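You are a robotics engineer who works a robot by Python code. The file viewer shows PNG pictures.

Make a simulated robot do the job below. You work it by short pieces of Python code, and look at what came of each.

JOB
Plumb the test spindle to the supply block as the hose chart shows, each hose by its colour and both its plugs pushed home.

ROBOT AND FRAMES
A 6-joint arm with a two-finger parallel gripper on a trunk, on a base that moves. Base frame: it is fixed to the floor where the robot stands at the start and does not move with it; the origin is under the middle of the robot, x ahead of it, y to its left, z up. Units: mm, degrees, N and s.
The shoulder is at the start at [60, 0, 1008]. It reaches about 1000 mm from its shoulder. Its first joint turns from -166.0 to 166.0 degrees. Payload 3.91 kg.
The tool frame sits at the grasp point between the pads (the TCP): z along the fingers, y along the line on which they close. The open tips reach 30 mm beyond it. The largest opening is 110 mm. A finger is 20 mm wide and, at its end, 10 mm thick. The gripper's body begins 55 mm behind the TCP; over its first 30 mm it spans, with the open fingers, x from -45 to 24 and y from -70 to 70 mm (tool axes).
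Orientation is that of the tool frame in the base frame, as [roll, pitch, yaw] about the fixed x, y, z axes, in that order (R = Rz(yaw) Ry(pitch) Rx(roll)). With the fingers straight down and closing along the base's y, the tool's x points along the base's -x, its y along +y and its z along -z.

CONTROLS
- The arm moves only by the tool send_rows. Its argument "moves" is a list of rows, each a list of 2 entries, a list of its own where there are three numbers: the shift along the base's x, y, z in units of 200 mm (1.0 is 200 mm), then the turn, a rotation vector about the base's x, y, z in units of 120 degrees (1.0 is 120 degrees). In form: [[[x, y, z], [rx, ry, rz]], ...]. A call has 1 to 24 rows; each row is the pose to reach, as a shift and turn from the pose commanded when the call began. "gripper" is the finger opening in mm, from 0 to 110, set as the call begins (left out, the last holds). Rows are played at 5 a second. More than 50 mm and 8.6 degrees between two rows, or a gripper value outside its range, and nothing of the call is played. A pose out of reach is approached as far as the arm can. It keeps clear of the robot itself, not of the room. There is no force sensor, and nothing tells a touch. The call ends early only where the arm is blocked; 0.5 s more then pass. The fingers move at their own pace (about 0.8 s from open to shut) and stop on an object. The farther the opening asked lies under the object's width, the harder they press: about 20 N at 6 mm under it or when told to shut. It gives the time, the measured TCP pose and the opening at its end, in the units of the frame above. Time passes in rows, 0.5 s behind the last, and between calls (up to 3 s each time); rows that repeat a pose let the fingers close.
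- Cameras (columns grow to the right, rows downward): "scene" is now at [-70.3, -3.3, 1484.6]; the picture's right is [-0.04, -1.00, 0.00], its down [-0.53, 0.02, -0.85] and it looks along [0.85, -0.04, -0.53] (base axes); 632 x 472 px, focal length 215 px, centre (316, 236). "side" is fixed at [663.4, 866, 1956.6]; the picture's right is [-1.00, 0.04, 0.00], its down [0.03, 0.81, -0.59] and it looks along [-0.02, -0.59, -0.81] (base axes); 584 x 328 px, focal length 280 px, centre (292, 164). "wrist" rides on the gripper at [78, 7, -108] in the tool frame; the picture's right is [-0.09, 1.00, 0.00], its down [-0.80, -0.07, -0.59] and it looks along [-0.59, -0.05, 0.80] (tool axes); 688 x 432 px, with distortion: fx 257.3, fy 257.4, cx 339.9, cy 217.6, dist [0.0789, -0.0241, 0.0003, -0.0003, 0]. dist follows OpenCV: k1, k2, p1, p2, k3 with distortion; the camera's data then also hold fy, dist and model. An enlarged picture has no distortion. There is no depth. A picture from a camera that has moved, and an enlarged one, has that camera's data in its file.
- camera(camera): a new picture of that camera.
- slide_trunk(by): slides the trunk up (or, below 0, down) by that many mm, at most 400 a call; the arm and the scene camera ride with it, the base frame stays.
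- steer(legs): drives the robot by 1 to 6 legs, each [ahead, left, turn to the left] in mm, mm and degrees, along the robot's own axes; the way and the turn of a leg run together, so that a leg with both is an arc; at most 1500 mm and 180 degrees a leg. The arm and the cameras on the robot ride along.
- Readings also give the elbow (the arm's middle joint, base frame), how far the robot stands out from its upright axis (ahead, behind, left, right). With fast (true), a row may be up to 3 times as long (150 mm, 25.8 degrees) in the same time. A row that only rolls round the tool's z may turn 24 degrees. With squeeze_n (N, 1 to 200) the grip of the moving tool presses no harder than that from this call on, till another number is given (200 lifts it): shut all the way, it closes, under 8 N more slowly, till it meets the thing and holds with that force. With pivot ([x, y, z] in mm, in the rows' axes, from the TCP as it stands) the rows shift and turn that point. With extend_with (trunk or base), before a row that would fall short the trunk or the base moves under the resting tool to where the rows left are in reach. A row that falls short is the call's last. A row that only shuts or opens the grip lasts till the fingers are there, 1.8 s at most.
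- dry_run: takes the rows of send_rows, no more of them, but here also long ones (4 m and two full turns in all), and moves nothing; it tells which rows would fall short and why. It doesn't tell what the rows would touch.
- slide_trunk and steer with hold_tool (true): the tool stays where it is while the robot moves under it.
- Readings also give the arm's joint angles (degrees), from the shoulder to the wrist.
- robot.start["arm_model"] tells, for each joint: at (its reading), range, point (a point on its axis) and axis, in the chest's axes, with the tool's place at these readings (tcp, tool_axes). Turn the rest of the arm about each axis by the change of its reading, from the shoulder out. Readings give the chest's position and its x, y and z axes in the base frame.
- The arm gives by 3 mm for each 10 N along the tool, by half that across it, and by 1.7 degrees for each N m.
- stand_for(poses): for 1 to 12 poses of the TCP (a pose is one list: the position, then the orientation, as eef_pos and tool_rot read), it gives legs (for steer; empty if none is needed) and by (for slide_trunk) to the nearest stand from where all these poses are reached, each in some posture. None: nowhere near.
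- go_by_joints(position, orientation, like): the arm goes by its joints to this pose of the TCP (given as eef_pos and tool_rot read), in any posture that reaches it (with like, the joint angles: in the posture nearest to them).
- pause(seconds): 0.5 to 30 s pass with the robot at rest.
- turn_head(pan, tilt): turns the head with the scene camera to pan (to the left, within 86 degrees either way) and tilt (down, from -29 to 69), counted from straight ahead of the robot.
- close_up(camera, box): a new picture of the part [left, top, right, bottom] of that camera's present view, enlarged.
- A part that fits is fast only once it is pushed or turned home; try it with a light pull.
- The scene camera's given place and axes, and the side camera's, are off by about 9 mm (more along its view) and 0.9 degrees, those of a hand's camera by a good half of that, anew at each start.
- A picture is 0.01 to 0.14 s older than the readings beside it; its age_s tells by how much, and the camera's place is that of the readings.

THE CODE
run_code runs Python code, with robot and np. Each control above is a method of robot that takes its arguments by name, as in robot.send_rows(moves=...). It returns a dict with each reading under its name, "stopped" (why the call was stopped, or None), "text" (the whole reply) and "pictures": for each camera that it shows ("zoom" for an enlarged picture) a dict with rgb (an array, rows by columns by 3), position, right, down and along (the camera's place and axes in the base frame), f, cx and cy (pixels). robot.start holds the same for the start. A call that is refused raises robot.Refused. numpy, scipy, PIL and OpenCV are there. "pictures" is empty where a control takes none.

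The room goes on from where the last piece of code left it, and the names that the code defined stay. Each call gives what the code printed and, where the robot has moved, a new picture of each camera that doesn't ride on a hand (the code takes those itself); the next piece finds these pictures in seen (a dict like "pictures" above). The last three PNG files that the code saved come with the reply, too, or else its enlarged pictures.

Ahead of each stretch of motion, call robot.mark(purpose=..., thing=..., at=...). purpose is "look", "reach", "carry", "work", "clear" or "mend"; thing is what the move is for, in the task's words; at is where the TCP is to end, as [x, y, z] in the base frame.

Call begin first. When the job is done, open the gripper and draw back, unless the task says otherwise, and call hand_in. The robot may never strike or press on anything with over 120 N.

Request:
begin()

```text
The code runs in /workdir/runs/start0.
time_s: 0.0
eef_pos: [143.2, 318.2, 1262.1]
tool_rot: [-180.0, 0.0, 180.0]
gripper_width: 110.1
joint angles: [-86.8, 1.2, 0.0, 76.5, 0.0, 102.3, 86.8]
elbow: [59.0, -40.9, 1437.3]
trunk travel left (down, up): [-423.0, 117.0]
robot x, y, heading: [-1.4, 3.1, 0.2]
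stands out: [280.0, 280.0, 388.0, 280.0]
chest position: [0.1, 1.5, 1008.1]
chest axes: [[1.0, 0.0, 0.0004], [0.0, 1.0, -0.0006], [-0.0004, 0.0006, 1.0]]
head pan, tilt: [-2.4, 32.1]
at 0 s; pictures: scene, side
```

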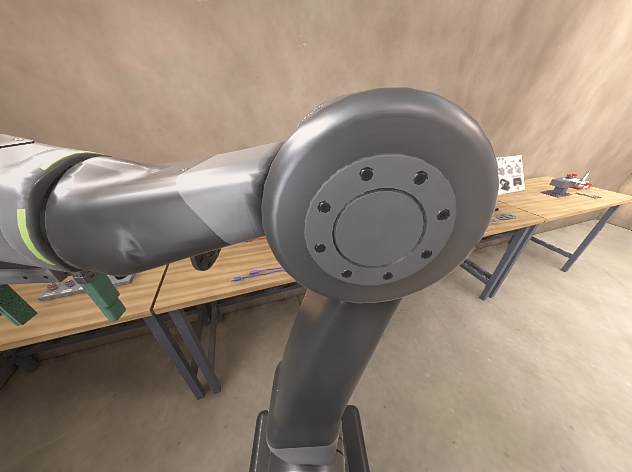

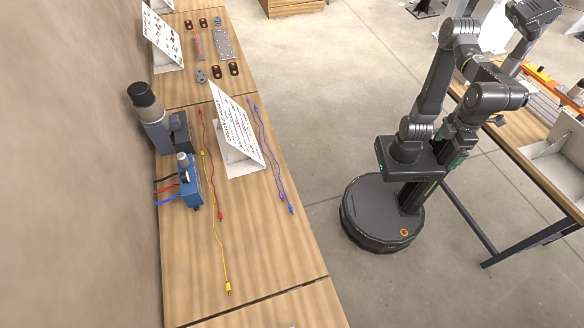

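```python
import cv2, json
from PIL import Image
print(robot.start.keys())
print(robot.start['arm_model'])
print({k:{kk:vv for kk,vv in v.items() if kk!='rgb'} for k,v in robot.start['pictures'].items()})
r=robot.close_up(camera='side',box=[120,70,320,310])
z=r['pictures']['zoom']; print(z['rgb'].shape,{k:v for k,v in z.items() if k!='rgb'})
Image.fromarray(z['rgb']).save('a.png')
r=robot.close_up(camera='side',box=[120,130,230,230])
z=r['pictures']['zoom']
Image.fromarray(z['rgb']).save('b.png')
r=robot.camera(camera='wrist')
z=r['pictures']['wrist'];print({k:v for k,v in z.items() if k!='rgb'})
Image.fromarray(z['rgb']).save('c.png')
```

```text
dict_keys(['stopped', 'text', 'time_s', 'eef_pos', 'tool_rot', 'gripper_width', 'joint angles', 'elbow', 'trunk travel left (down, up)', 'robot x, y, heading', 'stands out', 'chest position', 'chest axes', 'head pan, tilt', 'pictures', 'arm_model'])
{'at': [-86.81, 1.24, 0.0, 76.48, 0.0, 102.27, 86.81], 'range': [[-164.0, 164.0], [-84.0, 118.0], [0.0, 0.0], [2.0, 152.0], [-164.0, 164.0], [-115.0, 115.0], [-172.0, 172.0]], 'point': [[60.3, -0.5, -179.9], [60.4, -0.6, 0.1], [60.6, 2.1, 129.1], [58.3, -41.5, 431.1], [65.1, 81.5, 406.8], [143.5, 316.7, 458.9], [143.5, 316.8, 388.9]], 'axis': [[-0.0004, 0.0006, -1.0], [-0.9984, 0.0557, 0.0004], [0.0, 0.0, 0.0], [-0.9984, 0.0557, 0.0004], [0.0545, 0.9755, 0.2131], [-0.9984, 0.0557, 0.0004], [-0.0003, 0.0007, -1.0]], 'slides': [False, False, False, False, False, False, False], 'tcp': [143.4, 316.8, 253.9], 'tool_axes': [[-1.0, 0.0001, 0.0003], [0.0001, 1.0, 0.0007], [-0.0003, 0.0007, -1.0]]}
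{'scene': {'position': array([ -70.3,   -3.3, 1484.6]), 'right': array([-4.190e-02, -9.991e-01,  6.000e-04]), 'down': array([-0.5304,  0.0217, -0.8475]), 'along': array([ 0.8467, -0.0358, -0.5308]), 'f': 215.2, 'cx': 316.0, 'cy': 236.0, 'age_s': 0.043}, 'wrist': {'position': array([  64.1,  325.1, 1369.9]), 'right': array([ 8.92e-02,  9.96e-01, -4.00e-04]), 'down': array([ 0.8011, -0.0715,  0.5943]), 'along': array([ 0.5918, -0.0533, -0.8043]), 'f': 257.3, 'cx': 339.9, 'cy': 217.6, 'fy': 257.4, 'dist': array([ 0.0789, -0.0241,  0.0003, -0.0003,  0.    ]), 'model': 'radial', 'age_s': 0.04}, 'side': {'position': array([ 663.4,  866. , 1956.6]), 'right': array([-0.9993,  0.0384,  0.    ]), 'down': array([ 0.031 ,  0.8079, -0.5885]), 'along': array([-0.0226, -0.5881, -0.8085]), 'f': 280.3, 'cx': 292.0, 'cy': 164.0, 'age_s': 0.047}}
(328, 584, 3) {'position': array([ 663.4,  866. , 1956.6]), 'right': array([-0.9993,  0.0384,  0.    ]), 'down': array([ 0.031 ,  0.8079, -0.5885]), 'along': array([-0.0226, -0.5881, -0.8085]), 'f': 383.0, 'cx': 390.4, 'cy': 128.5, 'age_s': 0.047}
{'position': array([  64.1,  325.1, 1369.9]), 'right': array([ 8.92e-02,  9.96e-01, -4.00e-04]), 'down': array([ 0.8011, -0.0715,  0.5943]), 'along': array([ 0.5918, -0.0533, -0.8043]), 'f': 257.3, 'cx': 339.9, 'cy': 217.6, 'fy': 257.4, 'dist': array([ 0.0789, -0.0241,  0.0003, -0.0003,  0.    ]), 'model': 'radial', 'age_s': 0.04}
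at 0 s; pictures: a.png, b.png, c.png
```

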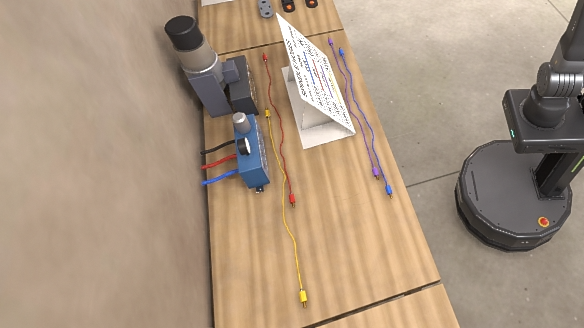

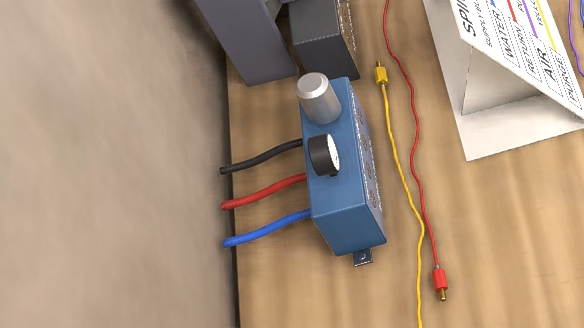

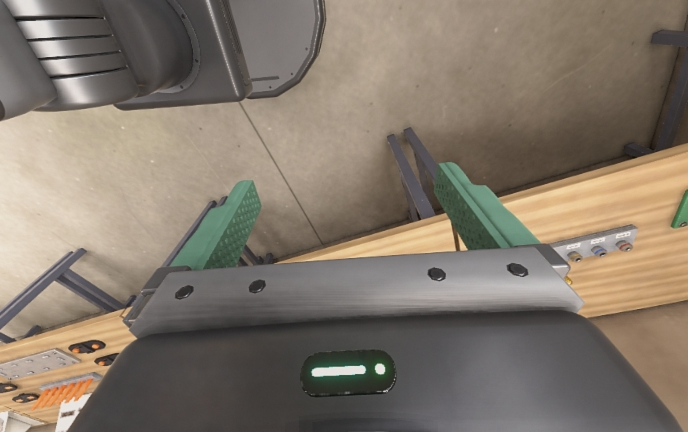

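```python
def zoom(cam,box,name,scale=2):
    r=robot.close_up(camera=cam,box=box)
    z=r['pictures']['zoom']
    im=Image.fromarray(z['rgb'])
    if scale!=1: im=im.resize((int(im.width*scale),int(im.height*scale)),Image.LANCZOS)
    im.save(name)
    return z
z1=zoom('side',[185,75,295,185],'a.png')
z2=zoom('side',[120,75,220,175],'b.png')
z3=zoom('scene',[130,200,330,350],'c.png')
```

```text
at 0 s; pictures: a.png, b.png, c.png
```

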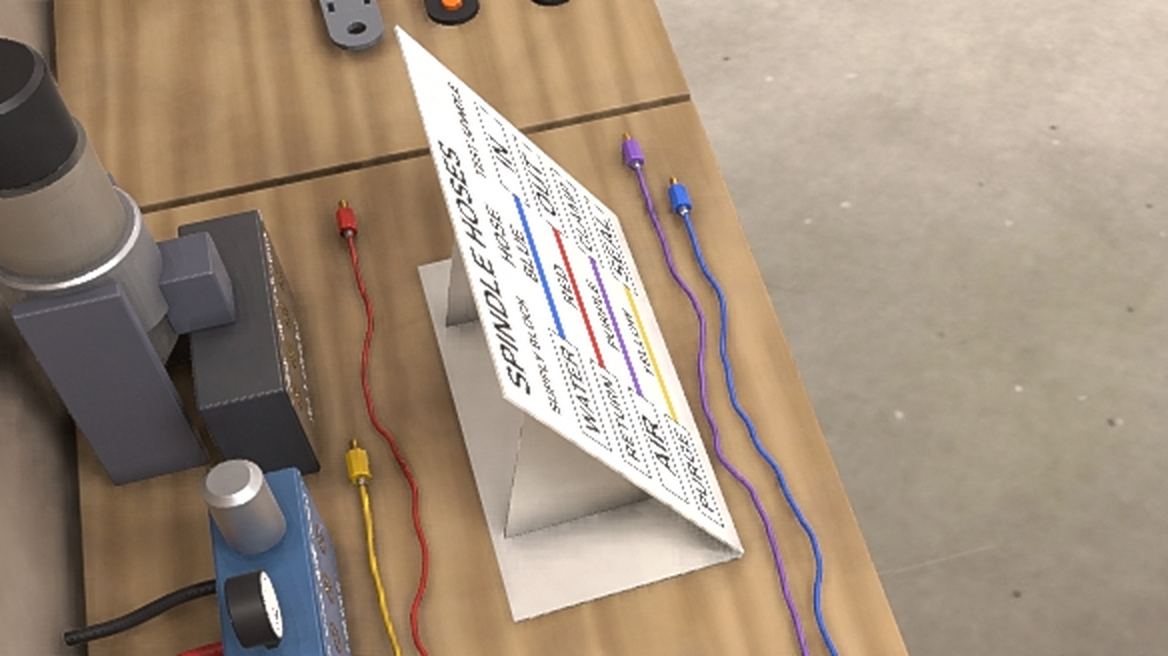

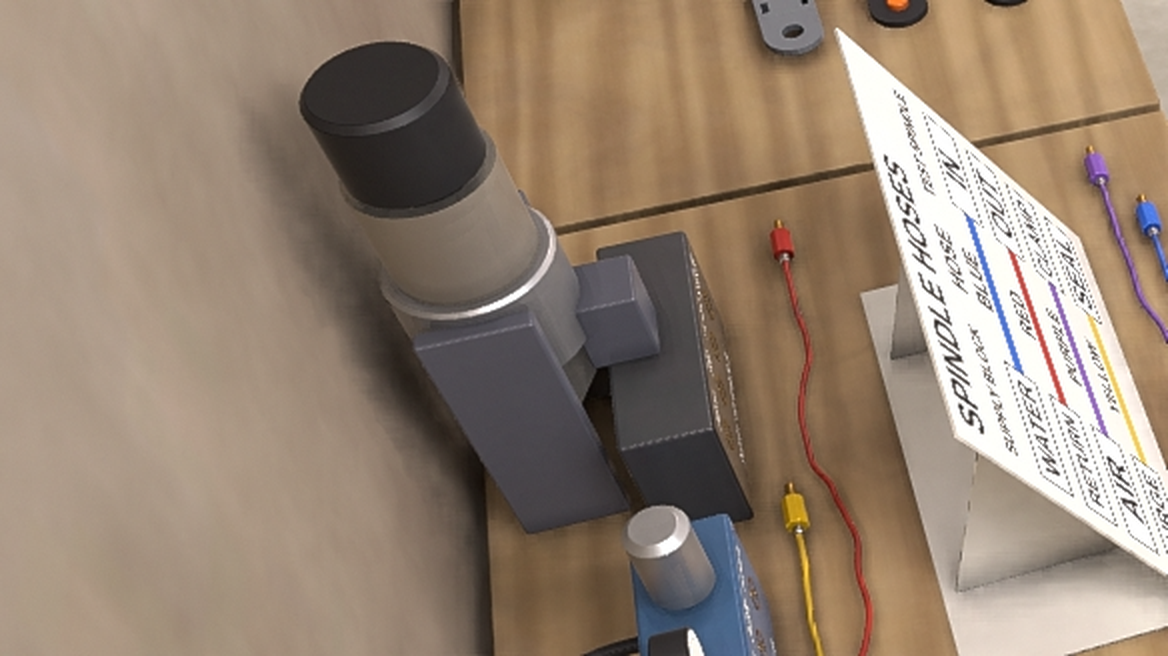

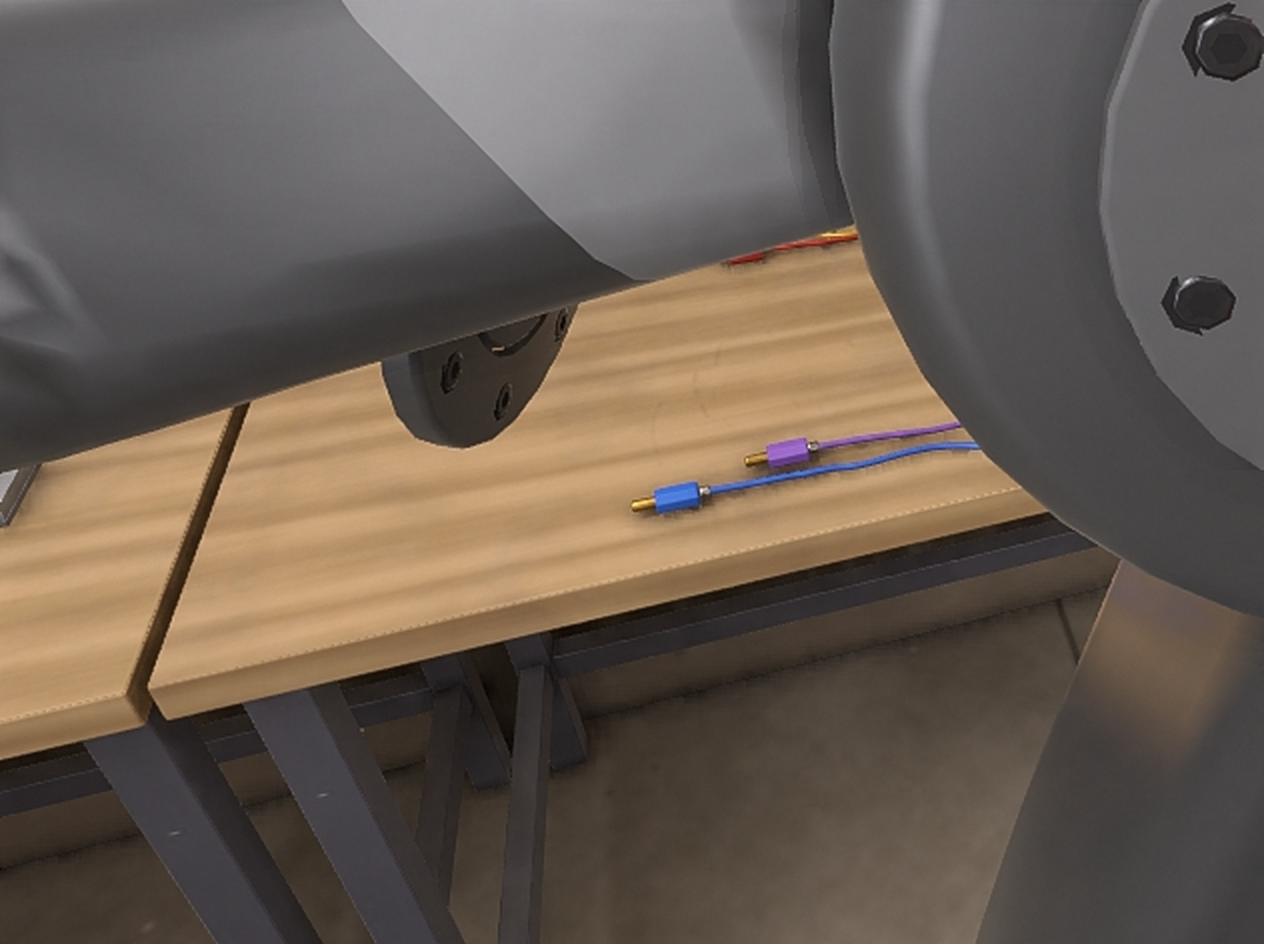

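```python
def ray(c,u,v,scale=1):
    # u,v in (scaled) picture
    u=(u+0.5)/scale-0.5; v=(v+0.5)/scale-0.5
    x=(u-c['cx'])/c['f']; y=(v-c['cy'])/c.get('fy',c['f'])
    if 'dist' in c and c['dist'] is not None:
        K=np.array([[c['f'],0,c['cx']],[0,c.get('fy',c['f']),c['cy']],[0,0,1]])
        p=cv2.undistortPoints(np.array([[[u,v]]],float),K,np.array(c['dist']))[0,0]; x,y=p
    d=np.array(c['along'])+x*np.array(c['right'])+y*np.array(c['down'])
    return np.array(c['position'],float),d/np.linalg.norm(d)
def tri(rays):
    A=np.zeros((3,3));b=np.zeros(3)
    for o,d in rays:
        M=np.eye(3)-np.outer(d,d);A+=M;b+=M@o
    p=np.linalg.solve(A,b)
    return p,[float(np.linalg.norm(np.cross(p-o,d))) for o,d in rays]
def onz(c,u,v,z,scale=1):
    o,d=ray(c,u,v,scale); return o+d*(z-o[2])/d[2]
def proj(c,p,scale=1):
    q=np.array(p,float)-np.array(c['position']); X=np.array([q@c['right'],q@c['down'],q@c['along']])
    x,y=X[0]/X[2],X[1]/X[2]
    if 'dist' in c and c['dist'] is not None:
        k1,k2,p1,p2,k3=c['dist'];r2=x*x+y*y;f=1+k1*r2+k2*r2*r2+k3*r2**3
        x,y=x*f+2*p1*x*y+p2*(r2+2*x*x),y*f+p1*(r2+2*y*y)+2*p2*x*y
    u=c['cx']+c['f']*x; v=c['cy']+c.get('fy',c['f'])*y
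    return np.array([(u+0.5)*scale-0.5,(v+0.5)*scale-0.5])
np.set_printoptions(precision=1,suppress=True)
z4=zoom('side',[245,165,325,225],'a.png')
z5=zoom('side',[190,190,320,310],'b.png')
print({k:v for k,v in z4.items() if k!='rgb'})
```

```text
{'position': array([ 663.4,  866. , 1956.6]), 'right': array([-1.,  0.,  0.]), 'down': array([ 0. ,  0.8, -0.6]), 'along': array([-0. , -0.6, -0.8]), 'f': 1532.0, 'cx': 330.3, 'cy': -5.5, 'age_s': 0.047}
at 0 s; pictures: a.png, b.png
```

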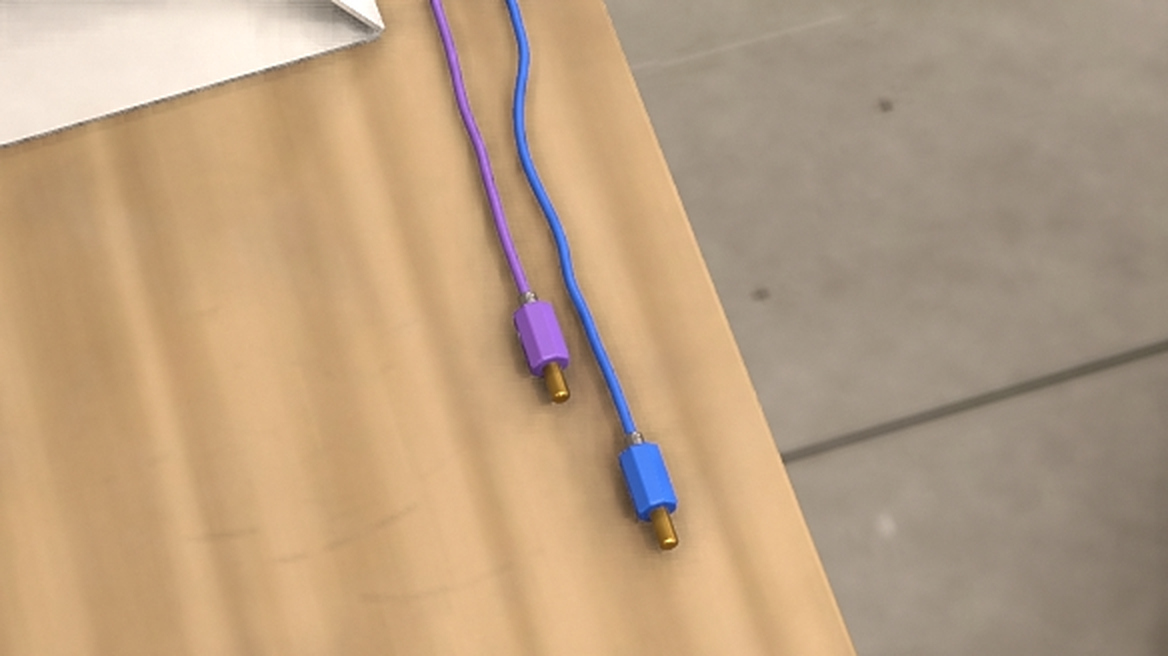

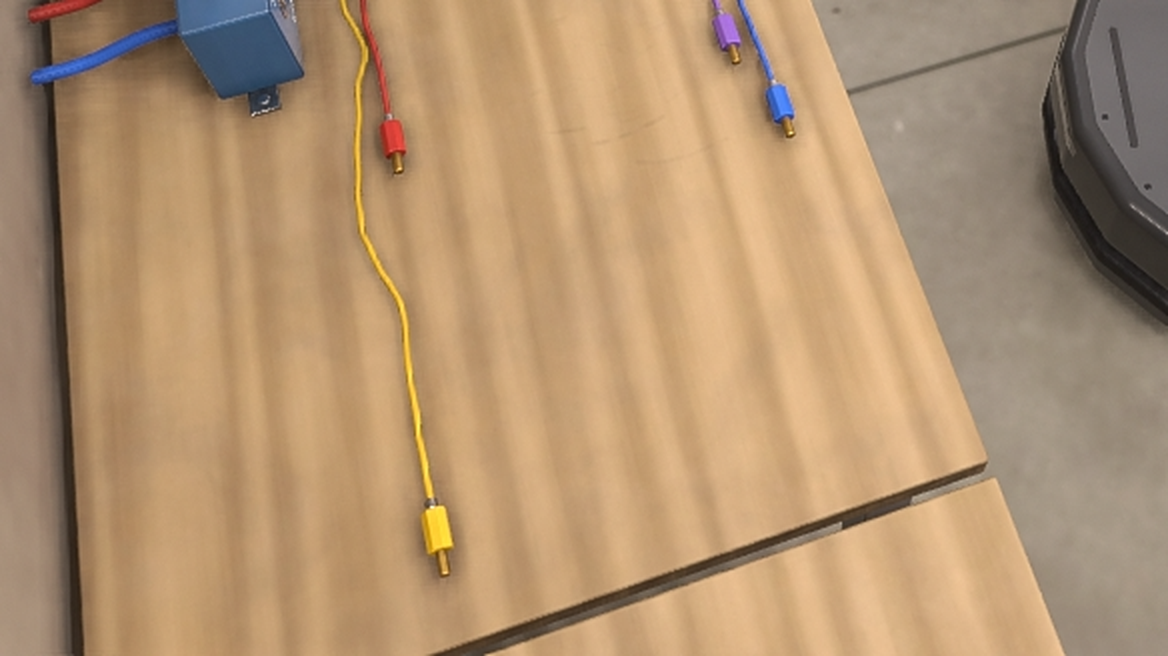

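```python
print(tri([ray(z4,648,481,2),ray(z3,677,497,2)]))
print(tri([ray(z4,541,338,2),ray(z3,787,453,2)]))
print(tri([ray(z4,670,544,2),ray(z3,632,507,2)]))
print(tri([ray(z5,986,464,2),ray(z3,150,685,2)]))
```

```text
(array([641.4, 303.3, 834.1]), [8.664721119083918, 8.664721119083787])
(array([683.8, 236.5, 834.6]), [8.962320930070147, 8.962320930070039])
(array([633.3, 331.4, 833.7]), [8.894593915331575, 8.894593915331507])
(array([504.4, 583.1, 819.5]), [7.614738878979776, 7.614738878979652])
at 0 s; pictures: none, as the robot has not moved
```

```python
ZT=824
S0=robot.start['pictures']['side']
def P(n,c,u,v,z): print(n,onz(c,u,v,z,2))
P('blue L',z4,648,481,ZT+9);P('blue L tip',z4,670,544,ZT+9)
P('purple L',z4,541,338,ZT+9)
P('red L',z5,393,136,ZT+9);P('yellow L',z5,437,529,ZT+9)
P('purple R',z1,632,153,ZT+9);P('blue R',z1,679,196,ZT+9);P('red R',z1,346,221,ZT+9);P('yellow R',z1,358,464,ZT+9)
P('chart base front L',z1,742,554,ZT);P('chart base back L',z1,515,620,ZT);P('chart base back R',z1,419,267,ZT);P('chart front R',z1,617,217,ZT)
P('table FL',z5,986,464,ZT);P('table FR',z1,690,98,ZT)
P('table back',z5,68,300,ZT);P('table back',z2,483,420,ZT)
P('spindle block front L bottom',z2,752,516,ZT)
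P('supply block front L bottom',z5,304,76,ZT)
P('supply block back L bottom',z5,221,98,ZT)
for h in [150,180,200,220]:
    print(h,onz(z1,504,396,ZT+h,2),onz(z1,397,27,ZT+h,2))
for h in [80,100,120,140]:
    print(h,onz(z2,713,428,ZT+h,2),onz(z2,684,233,ZT+h,2))
```

```text
blue L [646.8 295.2 833. ]
blue L tip [639.  323.5 833. ]
purple L [689.2 227.2 833. ]
red L [957.8 311.6 833. ]
yellow L [894.3 609.7 833. ]
purple R [ 875.5 -426.8  833. ]
blue R [ 826.4 -362.9  833. ]
red R [1145.  -340.3  833. ]
yellow R [1088.7  -40.2  833. ]
chart base front L [759.3  60.6 824. ]
chart base back L [941.3 118.9 824. ]
chart base back R [1070.1 -284.6  824. ]
chart front R [ 886.7 -345.4  824. ]
table FL [510.7 579.2 824. ]
table FR [ 821.8 -519.2  824. ]
table back [1190.4  433.9  824. ]
table back [1359.9 -151.6  824. ]
spindle block front L bottom [1124.5  -43.   824. ]
supply block front L bottom [1040.   249.8  824. ]
supply block back L bottom [1105.1  267.5  824. ]
150 [932.6  10.5 974. ] [1077.1 -447.3  974. ]
180 [ 924.4   36.6 1004. ] [1064.4 -407.2 1004. ]
200 [ 918.9   54.  1024. ] [1056.  -380.5 1024. ]
220 [ 913.5   71.4 1044. ] [1047.6 -353.8 1044. ]
80 [1135.2  -65.   904. ] [1196.4 -279.   904. ]
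100 [1126.3  -47.3  924. ] [1186.3 -257.2  924. ]
120 [1117.3  -29.6  944. ] [1176.2 -235.5  944. ]
140 [1108.3  -11.9  964. ] [1166.  -213.7  964. ]
at 0 s; pictures: none, as the robot has not moved
```

```python
z6=zoom('side',[165,105,205,160],'a.png',3)
z7=zoom('side',[175,150,215,215],'b.png',3)
z8=zoom('side',[270,188,305,218],'c.png',2)
```

```text
at 0 s; pictures: a.png, b.png, c.png
```

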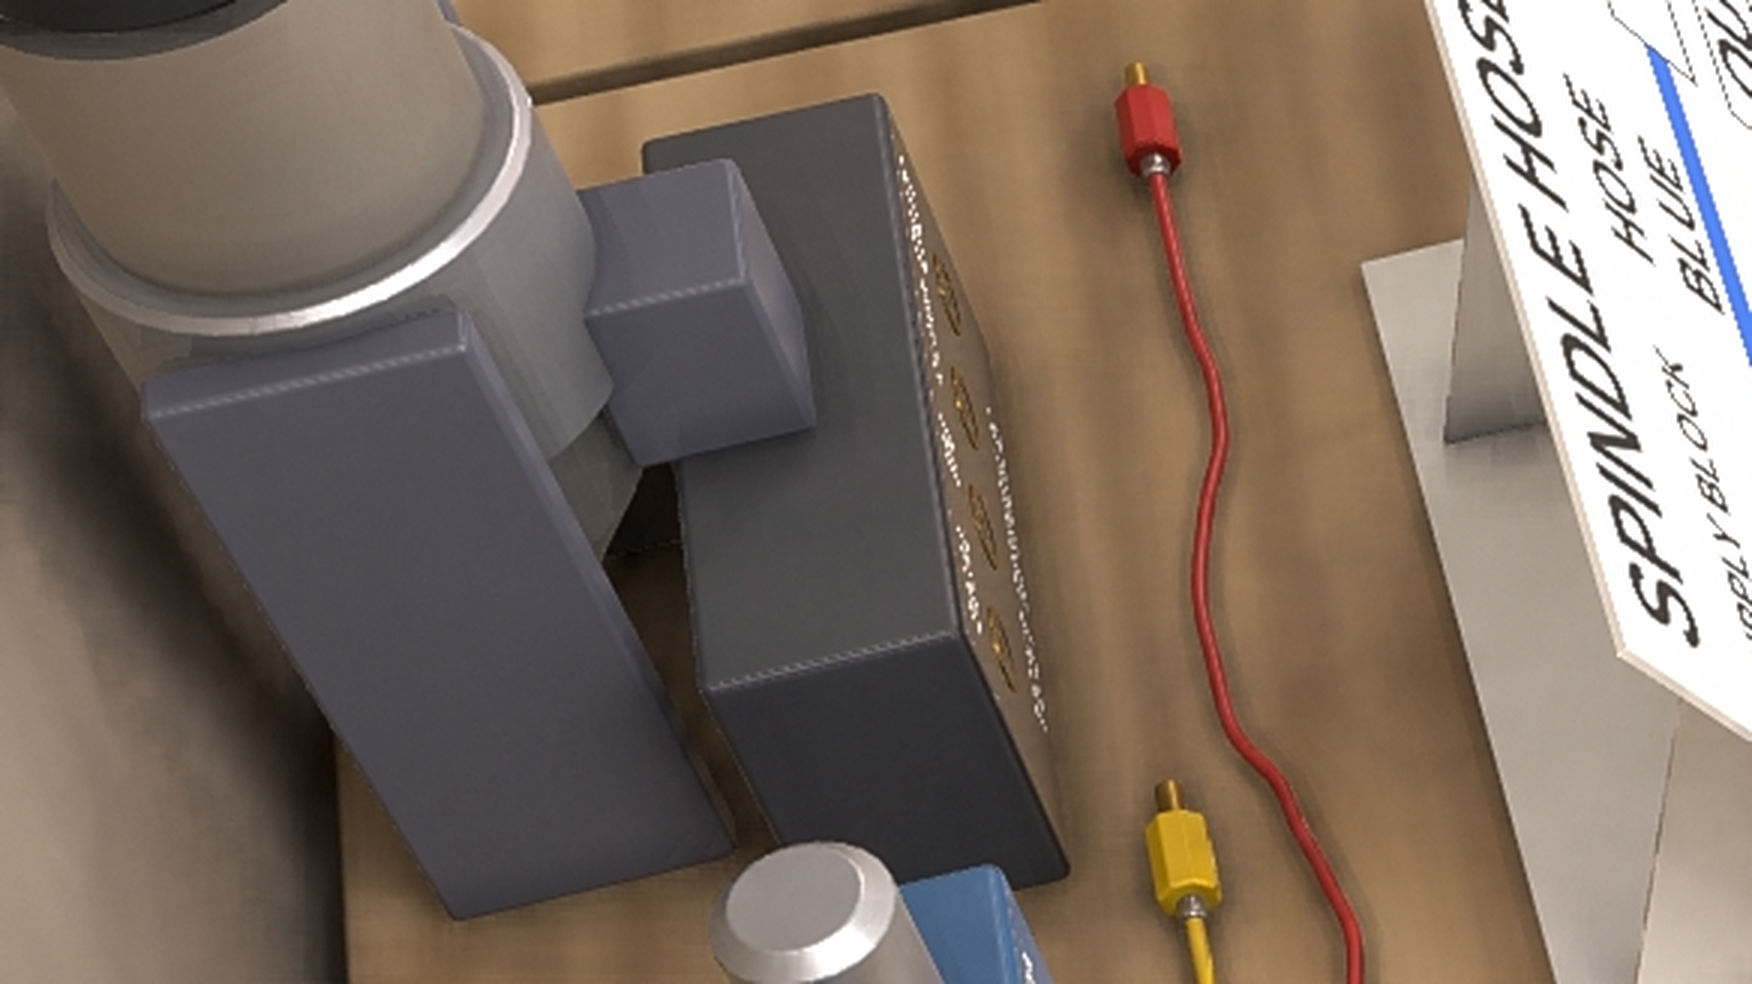

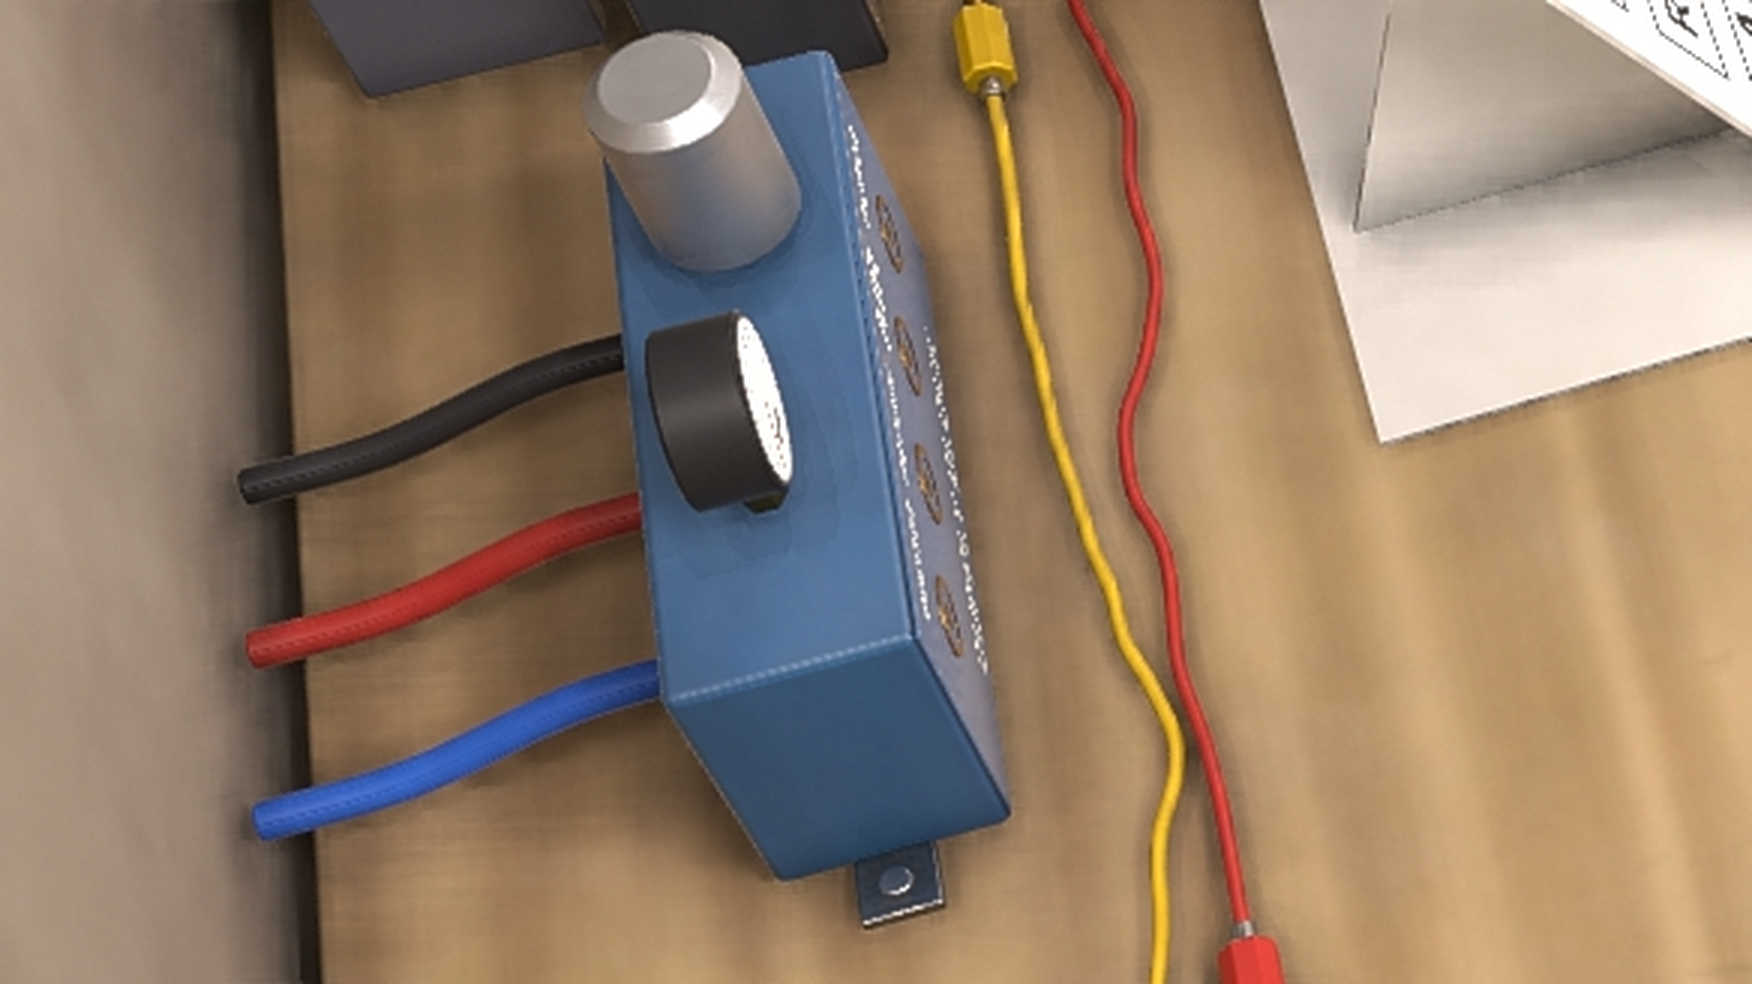

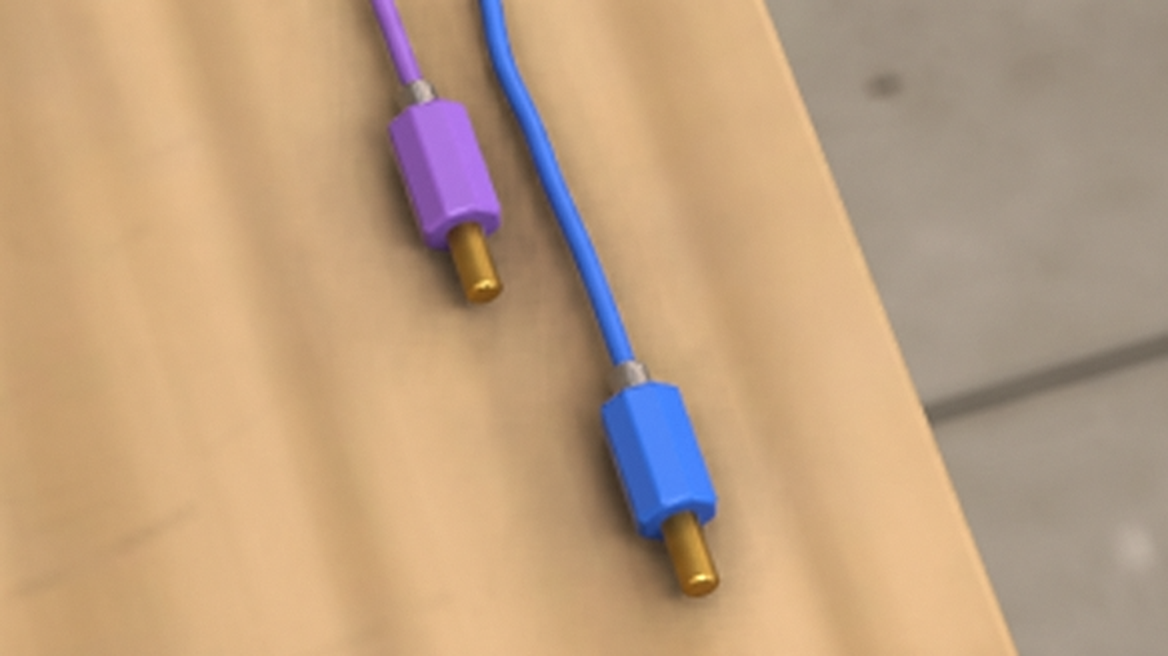

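```python
TH=np.radians(15.8)
U=np.array([np.cos(TH),np.sin(TH),0]);V=np.array([-np.sin(TH),np.cos(TH),0]);Z=np.array([0,0,1.])
def B(p): return np.array([p@U,p@V,p[2]])
def W(u,v,z): return u*U+v*V+z*Z
def onu(c,a,b,u0,scale=1):
    o,d=ray(c,a,b,scale); return o+d*(u0-o@U)/(d@U)
def vert(c,bot,top,s):
    p=onz(c,*bot,ZT,s); q,_=tri([ray(c,*top,s),(p,Z)]); return B(p),B(q),_
print(vert(z6,(1068,872),(955,633),3))
print(vert(z7,(1008,818),(912,635),3))
print(vert(z7,(780,880),(668,700),3))
print(vert(z6,(733,850),(465,347),3))
for n,c,a in [('sp top FR',z6,(880,95)),('sp top BL',z6,(708,688)),('sp top BR',z6,(645,143)),('su top FR',z7,(828,52)),('bracket FL bottom',z6,(815,425))]:
    print(n,B(onz(c,*a,ZT+100,3)))
for a in [(1001,648),(982,526),(964,408),(947,294)]: print(B(onz(z6,*a,ZT+60,3)))
for a in [(949,616),(928,484),(908,357),(889,234)]: print(B(onz(z7,*a,ZT+60,3)))
za=zoom('side',[410,20,560,190],'a.png',2)
zb=zoom('scene',[0,120,170,340],'b.png',1.5)
```

```text
(array([1069.6, -346.7,  824. ]), array([1070.3, -346.6,  929.2]), [0.6608750805174032, 0.6608750805177789])
(array([1069.1,  -42.1,  824. ]), array([1068.8,  -42.2,  931.2]), [0.2968002661049361, 0.2968002661051945])
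(array([1136. ,  -42.3,  824. ]), array([1135.6,  -42.4,  930.5]), [0.4717317949124275, 0.47173179491221573])
(array([1160.5, -384.7,  824. ]), array([1160.4, -384.7, 1030.1]), [0.04672852500520306, 0.04672852500512431])
sp top FR [1071.2 -572.   924. ]
sp top BL [1137.2 -352.2  924. ]
sp top BR [1138.8 -572.7  924. ]
su top FR [1069.6 -266.   924. ]
bracket FL bottom [1101.3 -441.9  924. ]
[1067.9 -380.8  884. ]
[1068.  -429.2  884. ]
[1068.1 -477.8  884. ]
[1068.  -526.5  884. ]
[1066.4  -77.4  884. ]
[1066.6 -125.5  884. ]
[1066.9 -173.7  884. ]
[1067.  -222.4  884. ]
at 0 s; pictures: a.png, b.png
```

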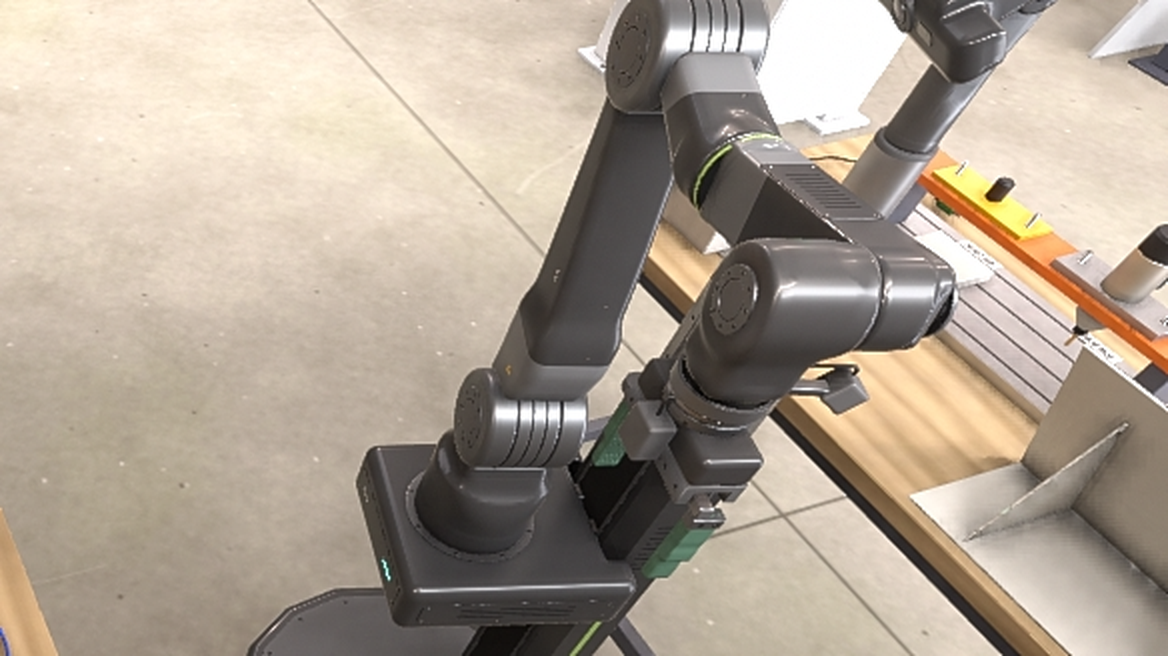

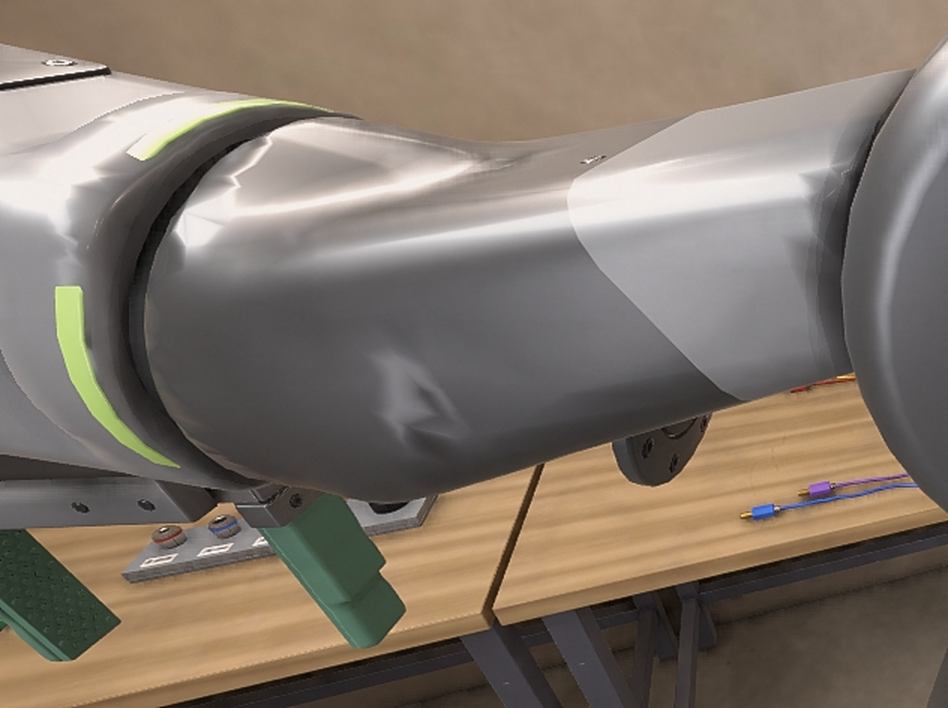

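```python
from scipy.spatial.transform import Rotation as Rot, Slerp
def leg_to(cur,x,y,h):
    th=np.radians(h-cur[2]); a=np.radians(cur[2])+th/2
    d=np.array([x-cur[0],y-cur[1]]); R=np.array([[np.cos(a),np.sin(a)],[-np.sin(a),np.cos(a)]])
    l=R@d/np.sinc(th/2/np.pi); return [float(l[0]),float(l[1]),float(np.degrees(th))]
pA=W(390,50,0)
lg=leg_to(robot.start['robot x, y, heading'],pA[0],pA[1],15.8);print(lg)
robot.mark(purpose='reach',thing='yellow hose, left plug',at=[float(a) for a in W(1026,342,857)])
r=robot.steer(legs=[lg]);print(r['text'])
r=robot.slide_trunk(by=110);print(r['text'])
last=r
```

```text
[381.73884853088583, 99.50887228373276, 15.600000000000003]
time_s: 2.6
eef_pos: [414.9, 493.8, 1261.0]
tool_rot: [-179.9, 0.1, -164.4]
gripper_width: 110.1
joint angles: [-86.8, 1.3, 0.0, 76.5, 0.0, 102.3, 86.8]
elbow: [430.0, 127.5, 1440.6]
trunk travel left (down, up): [-423.0, 117.0]
robot x, y, heading: [366.4, 149.4, 15.7]
stands out: [280.0, 280.0, 388.0, 280.0]
chest position: [363.4, 150.5, 1007.6]
chest axes: [[0.9636, 0.2674, 0.0007], [-0.2674, 0.9636, -0.0005], [-0.0008, 0.0003, 1.0]]
head pan, tilt: [-2.4, 32.1]
time_s: 4.5
eef_pos: [416.5, 495.3, 1371.4]
tool_rot: [180.0, 0.1, -164.4]
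gripper_width: 110.1
joint angles: [-86.8, 1.2, 0.0, 76.4, 0.0, 102.3, 86.8]
elbow: [431.1, 127.6, 1547.4]
trunk travel left (down, up): [-533.0, 7.0]
robot x, y, heading: [366.4, 149.4, 15.7]
stands out: [280.0, 280.0, 388.0, 280.0]
chest position: [362.9, 149.9, 1117.6]
chest axes: [[0.9636, 0.2673, 0.0004], [-0.2673, 0.9636, -0.0006], [-0.0005, 0.0005, 1.0]]
head pan, tilt: [-2.4, 32.1]
at 4 s; pictures: scene, side
```

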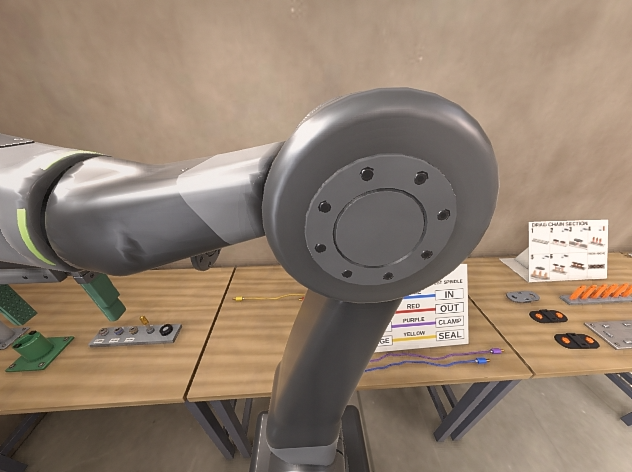

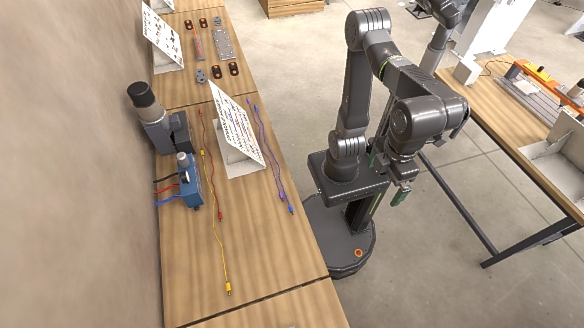

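```python
def Rtool(phi,lean=0,roll=0):
    p=np.radians(phi);a=np.radians(lean)
    t=np.cos(p)*U+np.sin(p)*V
    z=-Z*np.cos(a)+t*np.sin(a); x=-t*np.cos(a)-Z*np.sin(a); y=np.cross(z,x)
    R=np.column_stack([x,y,z])
    if roll: R=Rot.from_rotvec(t*np.radians(roll)).as_matrix()@R
    return R
def meas(r): return np.array(r['eef_pos'],float),Rot.from_euler('xyz',r['tool_rot'],degrees=True).as_matrix()
cmd=list(meas(last))
def plan(wps,vmax=42,wmax=7.5,blend=0,minrows=2,ease=True):
    # wps: list of (p,R); polyline with rounded corners, eased ends
    Ps=[cmd[0]]+[np.array(w[0],float) for w in wps]; Rs=[cmd[1]]+[w[1] for w in wps]
    L=[max(np.linalg.norm(Ps[i+1]-Ps[i])/vmax,np.degrees(Rot.from_matrix(Rs[i+1]@Rs[i].T).magnitude())/wmax,1e-3) for i in range(len(wps))]
    S=np.concatenate([[0],np.cumsum(L)]);T=S[-1]
    sl=Slerp(S,Rot.from_matrix(np.array(Rs)));Pa=np.array(Ps)
    ramp=min(2.0,T) if ease else 0
    n=max(minrows,int(np.ceil(T+ramp)))
    tt=np.linspace(0,n,2001); v=np.minimum(1,np.minimum(tt,n-tt)/max(ramp,1e-6)) if ease else np.ones_like(tt)
    cs=np.cumsum(v);cs=(cs-cs[0])/(cs[-1]-cs[0])*T
    ss=np.interp(np.arange(1,n+1),tt,cs)
    out=[]
    for s in ss:
        h=min(blend,s,T-s)
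        q=np.clip(s+np.linspace(-h,h,9),0,T)
        p=np.mean([[np.interp(x,S,Pa[:,k]) for k in range(3)] for x in q],axis=0)
        out.append((p,sl(q).mean().as_matrix()))
    return out
def torows(poses):
    return [[[float(x) for x in (p-cmd[0])/200],[float(x) for x in np.degrees(Rot.from_matrix(R@cmd[1].T).as_rotvec())/120]] for p,R in poses]
def status(r):
    p,R=meas(r)
    print('t',r['time_s'],'stopped',r['stopped'],'B',B(p),'err(B)',B(p-cmd[0]),'roterr',B(np.degrees(Rot.from_matrix(R@cmd[1].T).as_rotvec())),'grip',r['gripper_width'],'J',r['joint angles'],'trunk',r['trunk travel left (down, up)'])
def play(poses,**kw):
    global last
    i=0
    while i<len(poses):
        ch=poses[i:i+24]
        r=robot.send_rows(moves=torows(ch),**kw); kw={}
        last=r
        if r['stopped']:
            print(r['text']); cmd[:]=meas(r); return r
        cmd[:]=ch[-1]; i+=24
    status(r); return r
def go(wps,vmax=42,wmax=7.5,blend=0,minrows=2,**kw):
    return play(plan(wps,vmax,wmax,blend,minrows),**kw)
def dry(wps,**k):
    ps=plan(wps,**k); print(len(ps),'rows')
    if len(ps)>24: ps=[ps[int(i)] for i in np.linspace(0,len(ps)-1,24)]
    print(robot.dry_run(moves=torows(ps))['text'])
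def mark(purpose,thing,p): robot.mark(purpose=purpose,thing=thing,at=[float(a) for a in p])
wp=[(W(1020,325,985),Rtool(88,8))]
dry(wp)
```

```text
17 rows
every row is in reach
at 4 s; pictures: scene, side
```

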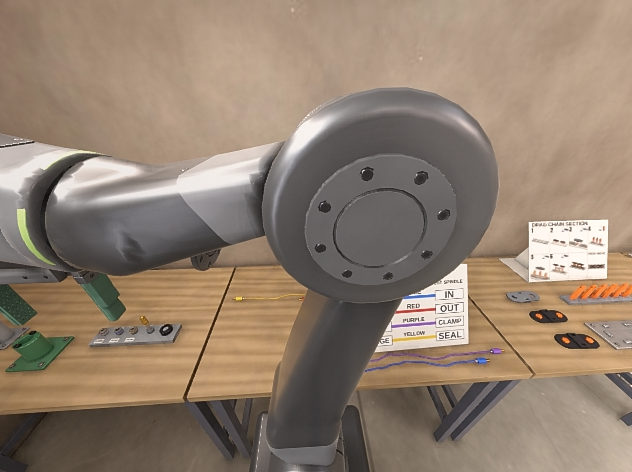

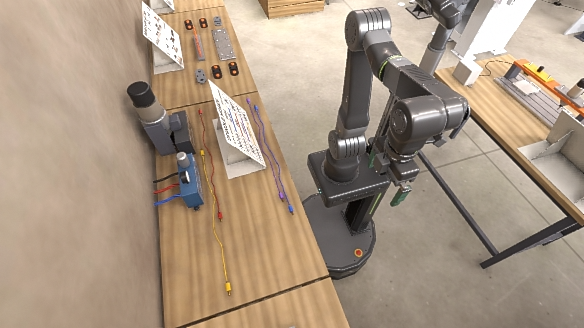

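```python
import pickle
SH={}
def shot(name,cam,box=None,scale=1,save=None):
    if box is None:
        r=robot.camera(camera=cam); c=r['pictures'][cam]
    else:
        r=robot.close_up(camera=cam,box=[int(round(b)) for b in box]); c=r['pictures']['zoom']
    c=dict(c); c['cam']=cam; c['scale']=scale
    rr=r if 'eef_pos' in r else last
    c['tcp'],c['Rt']=meas(rr); c['grip']=rr['gripper_width']; c['chest']=rr.get('chest position'); c['chestax']=rr.get('chest axes')
    SH[name]=c
    im=Image.fromarray(c['rgb'])
    if scale!=1: im=im.resize((int(im.width*scale),int(im.height*scale)),Image.LANCZOS)
    im.save((save or name)+'.png')
    return c
shot('h1_yl','scene',[200,260,305,338],2)
shot('h1_r','scene',[430,315,535,393],2)
mark('reach','yellow hose, left plug',W(1020,325,985))
go(wp,gripper=40)
c=shot('w1','wrist',scale=2)
```

```text
t 8.8 stopped None B [1019.7  324.   984.6] err(B) [-0.3 -1.  -0.4] roterr [-0.2  0.2 -0.2] grip 40.4 J [-30.1, 54.8, 0.0, 62.4, 8.0, 58.9, -61.9] trunk [-533.0, 7.0]
at 9 s; pictures: scene, side, h1_yl.png, h1_r.png, w1.png
```

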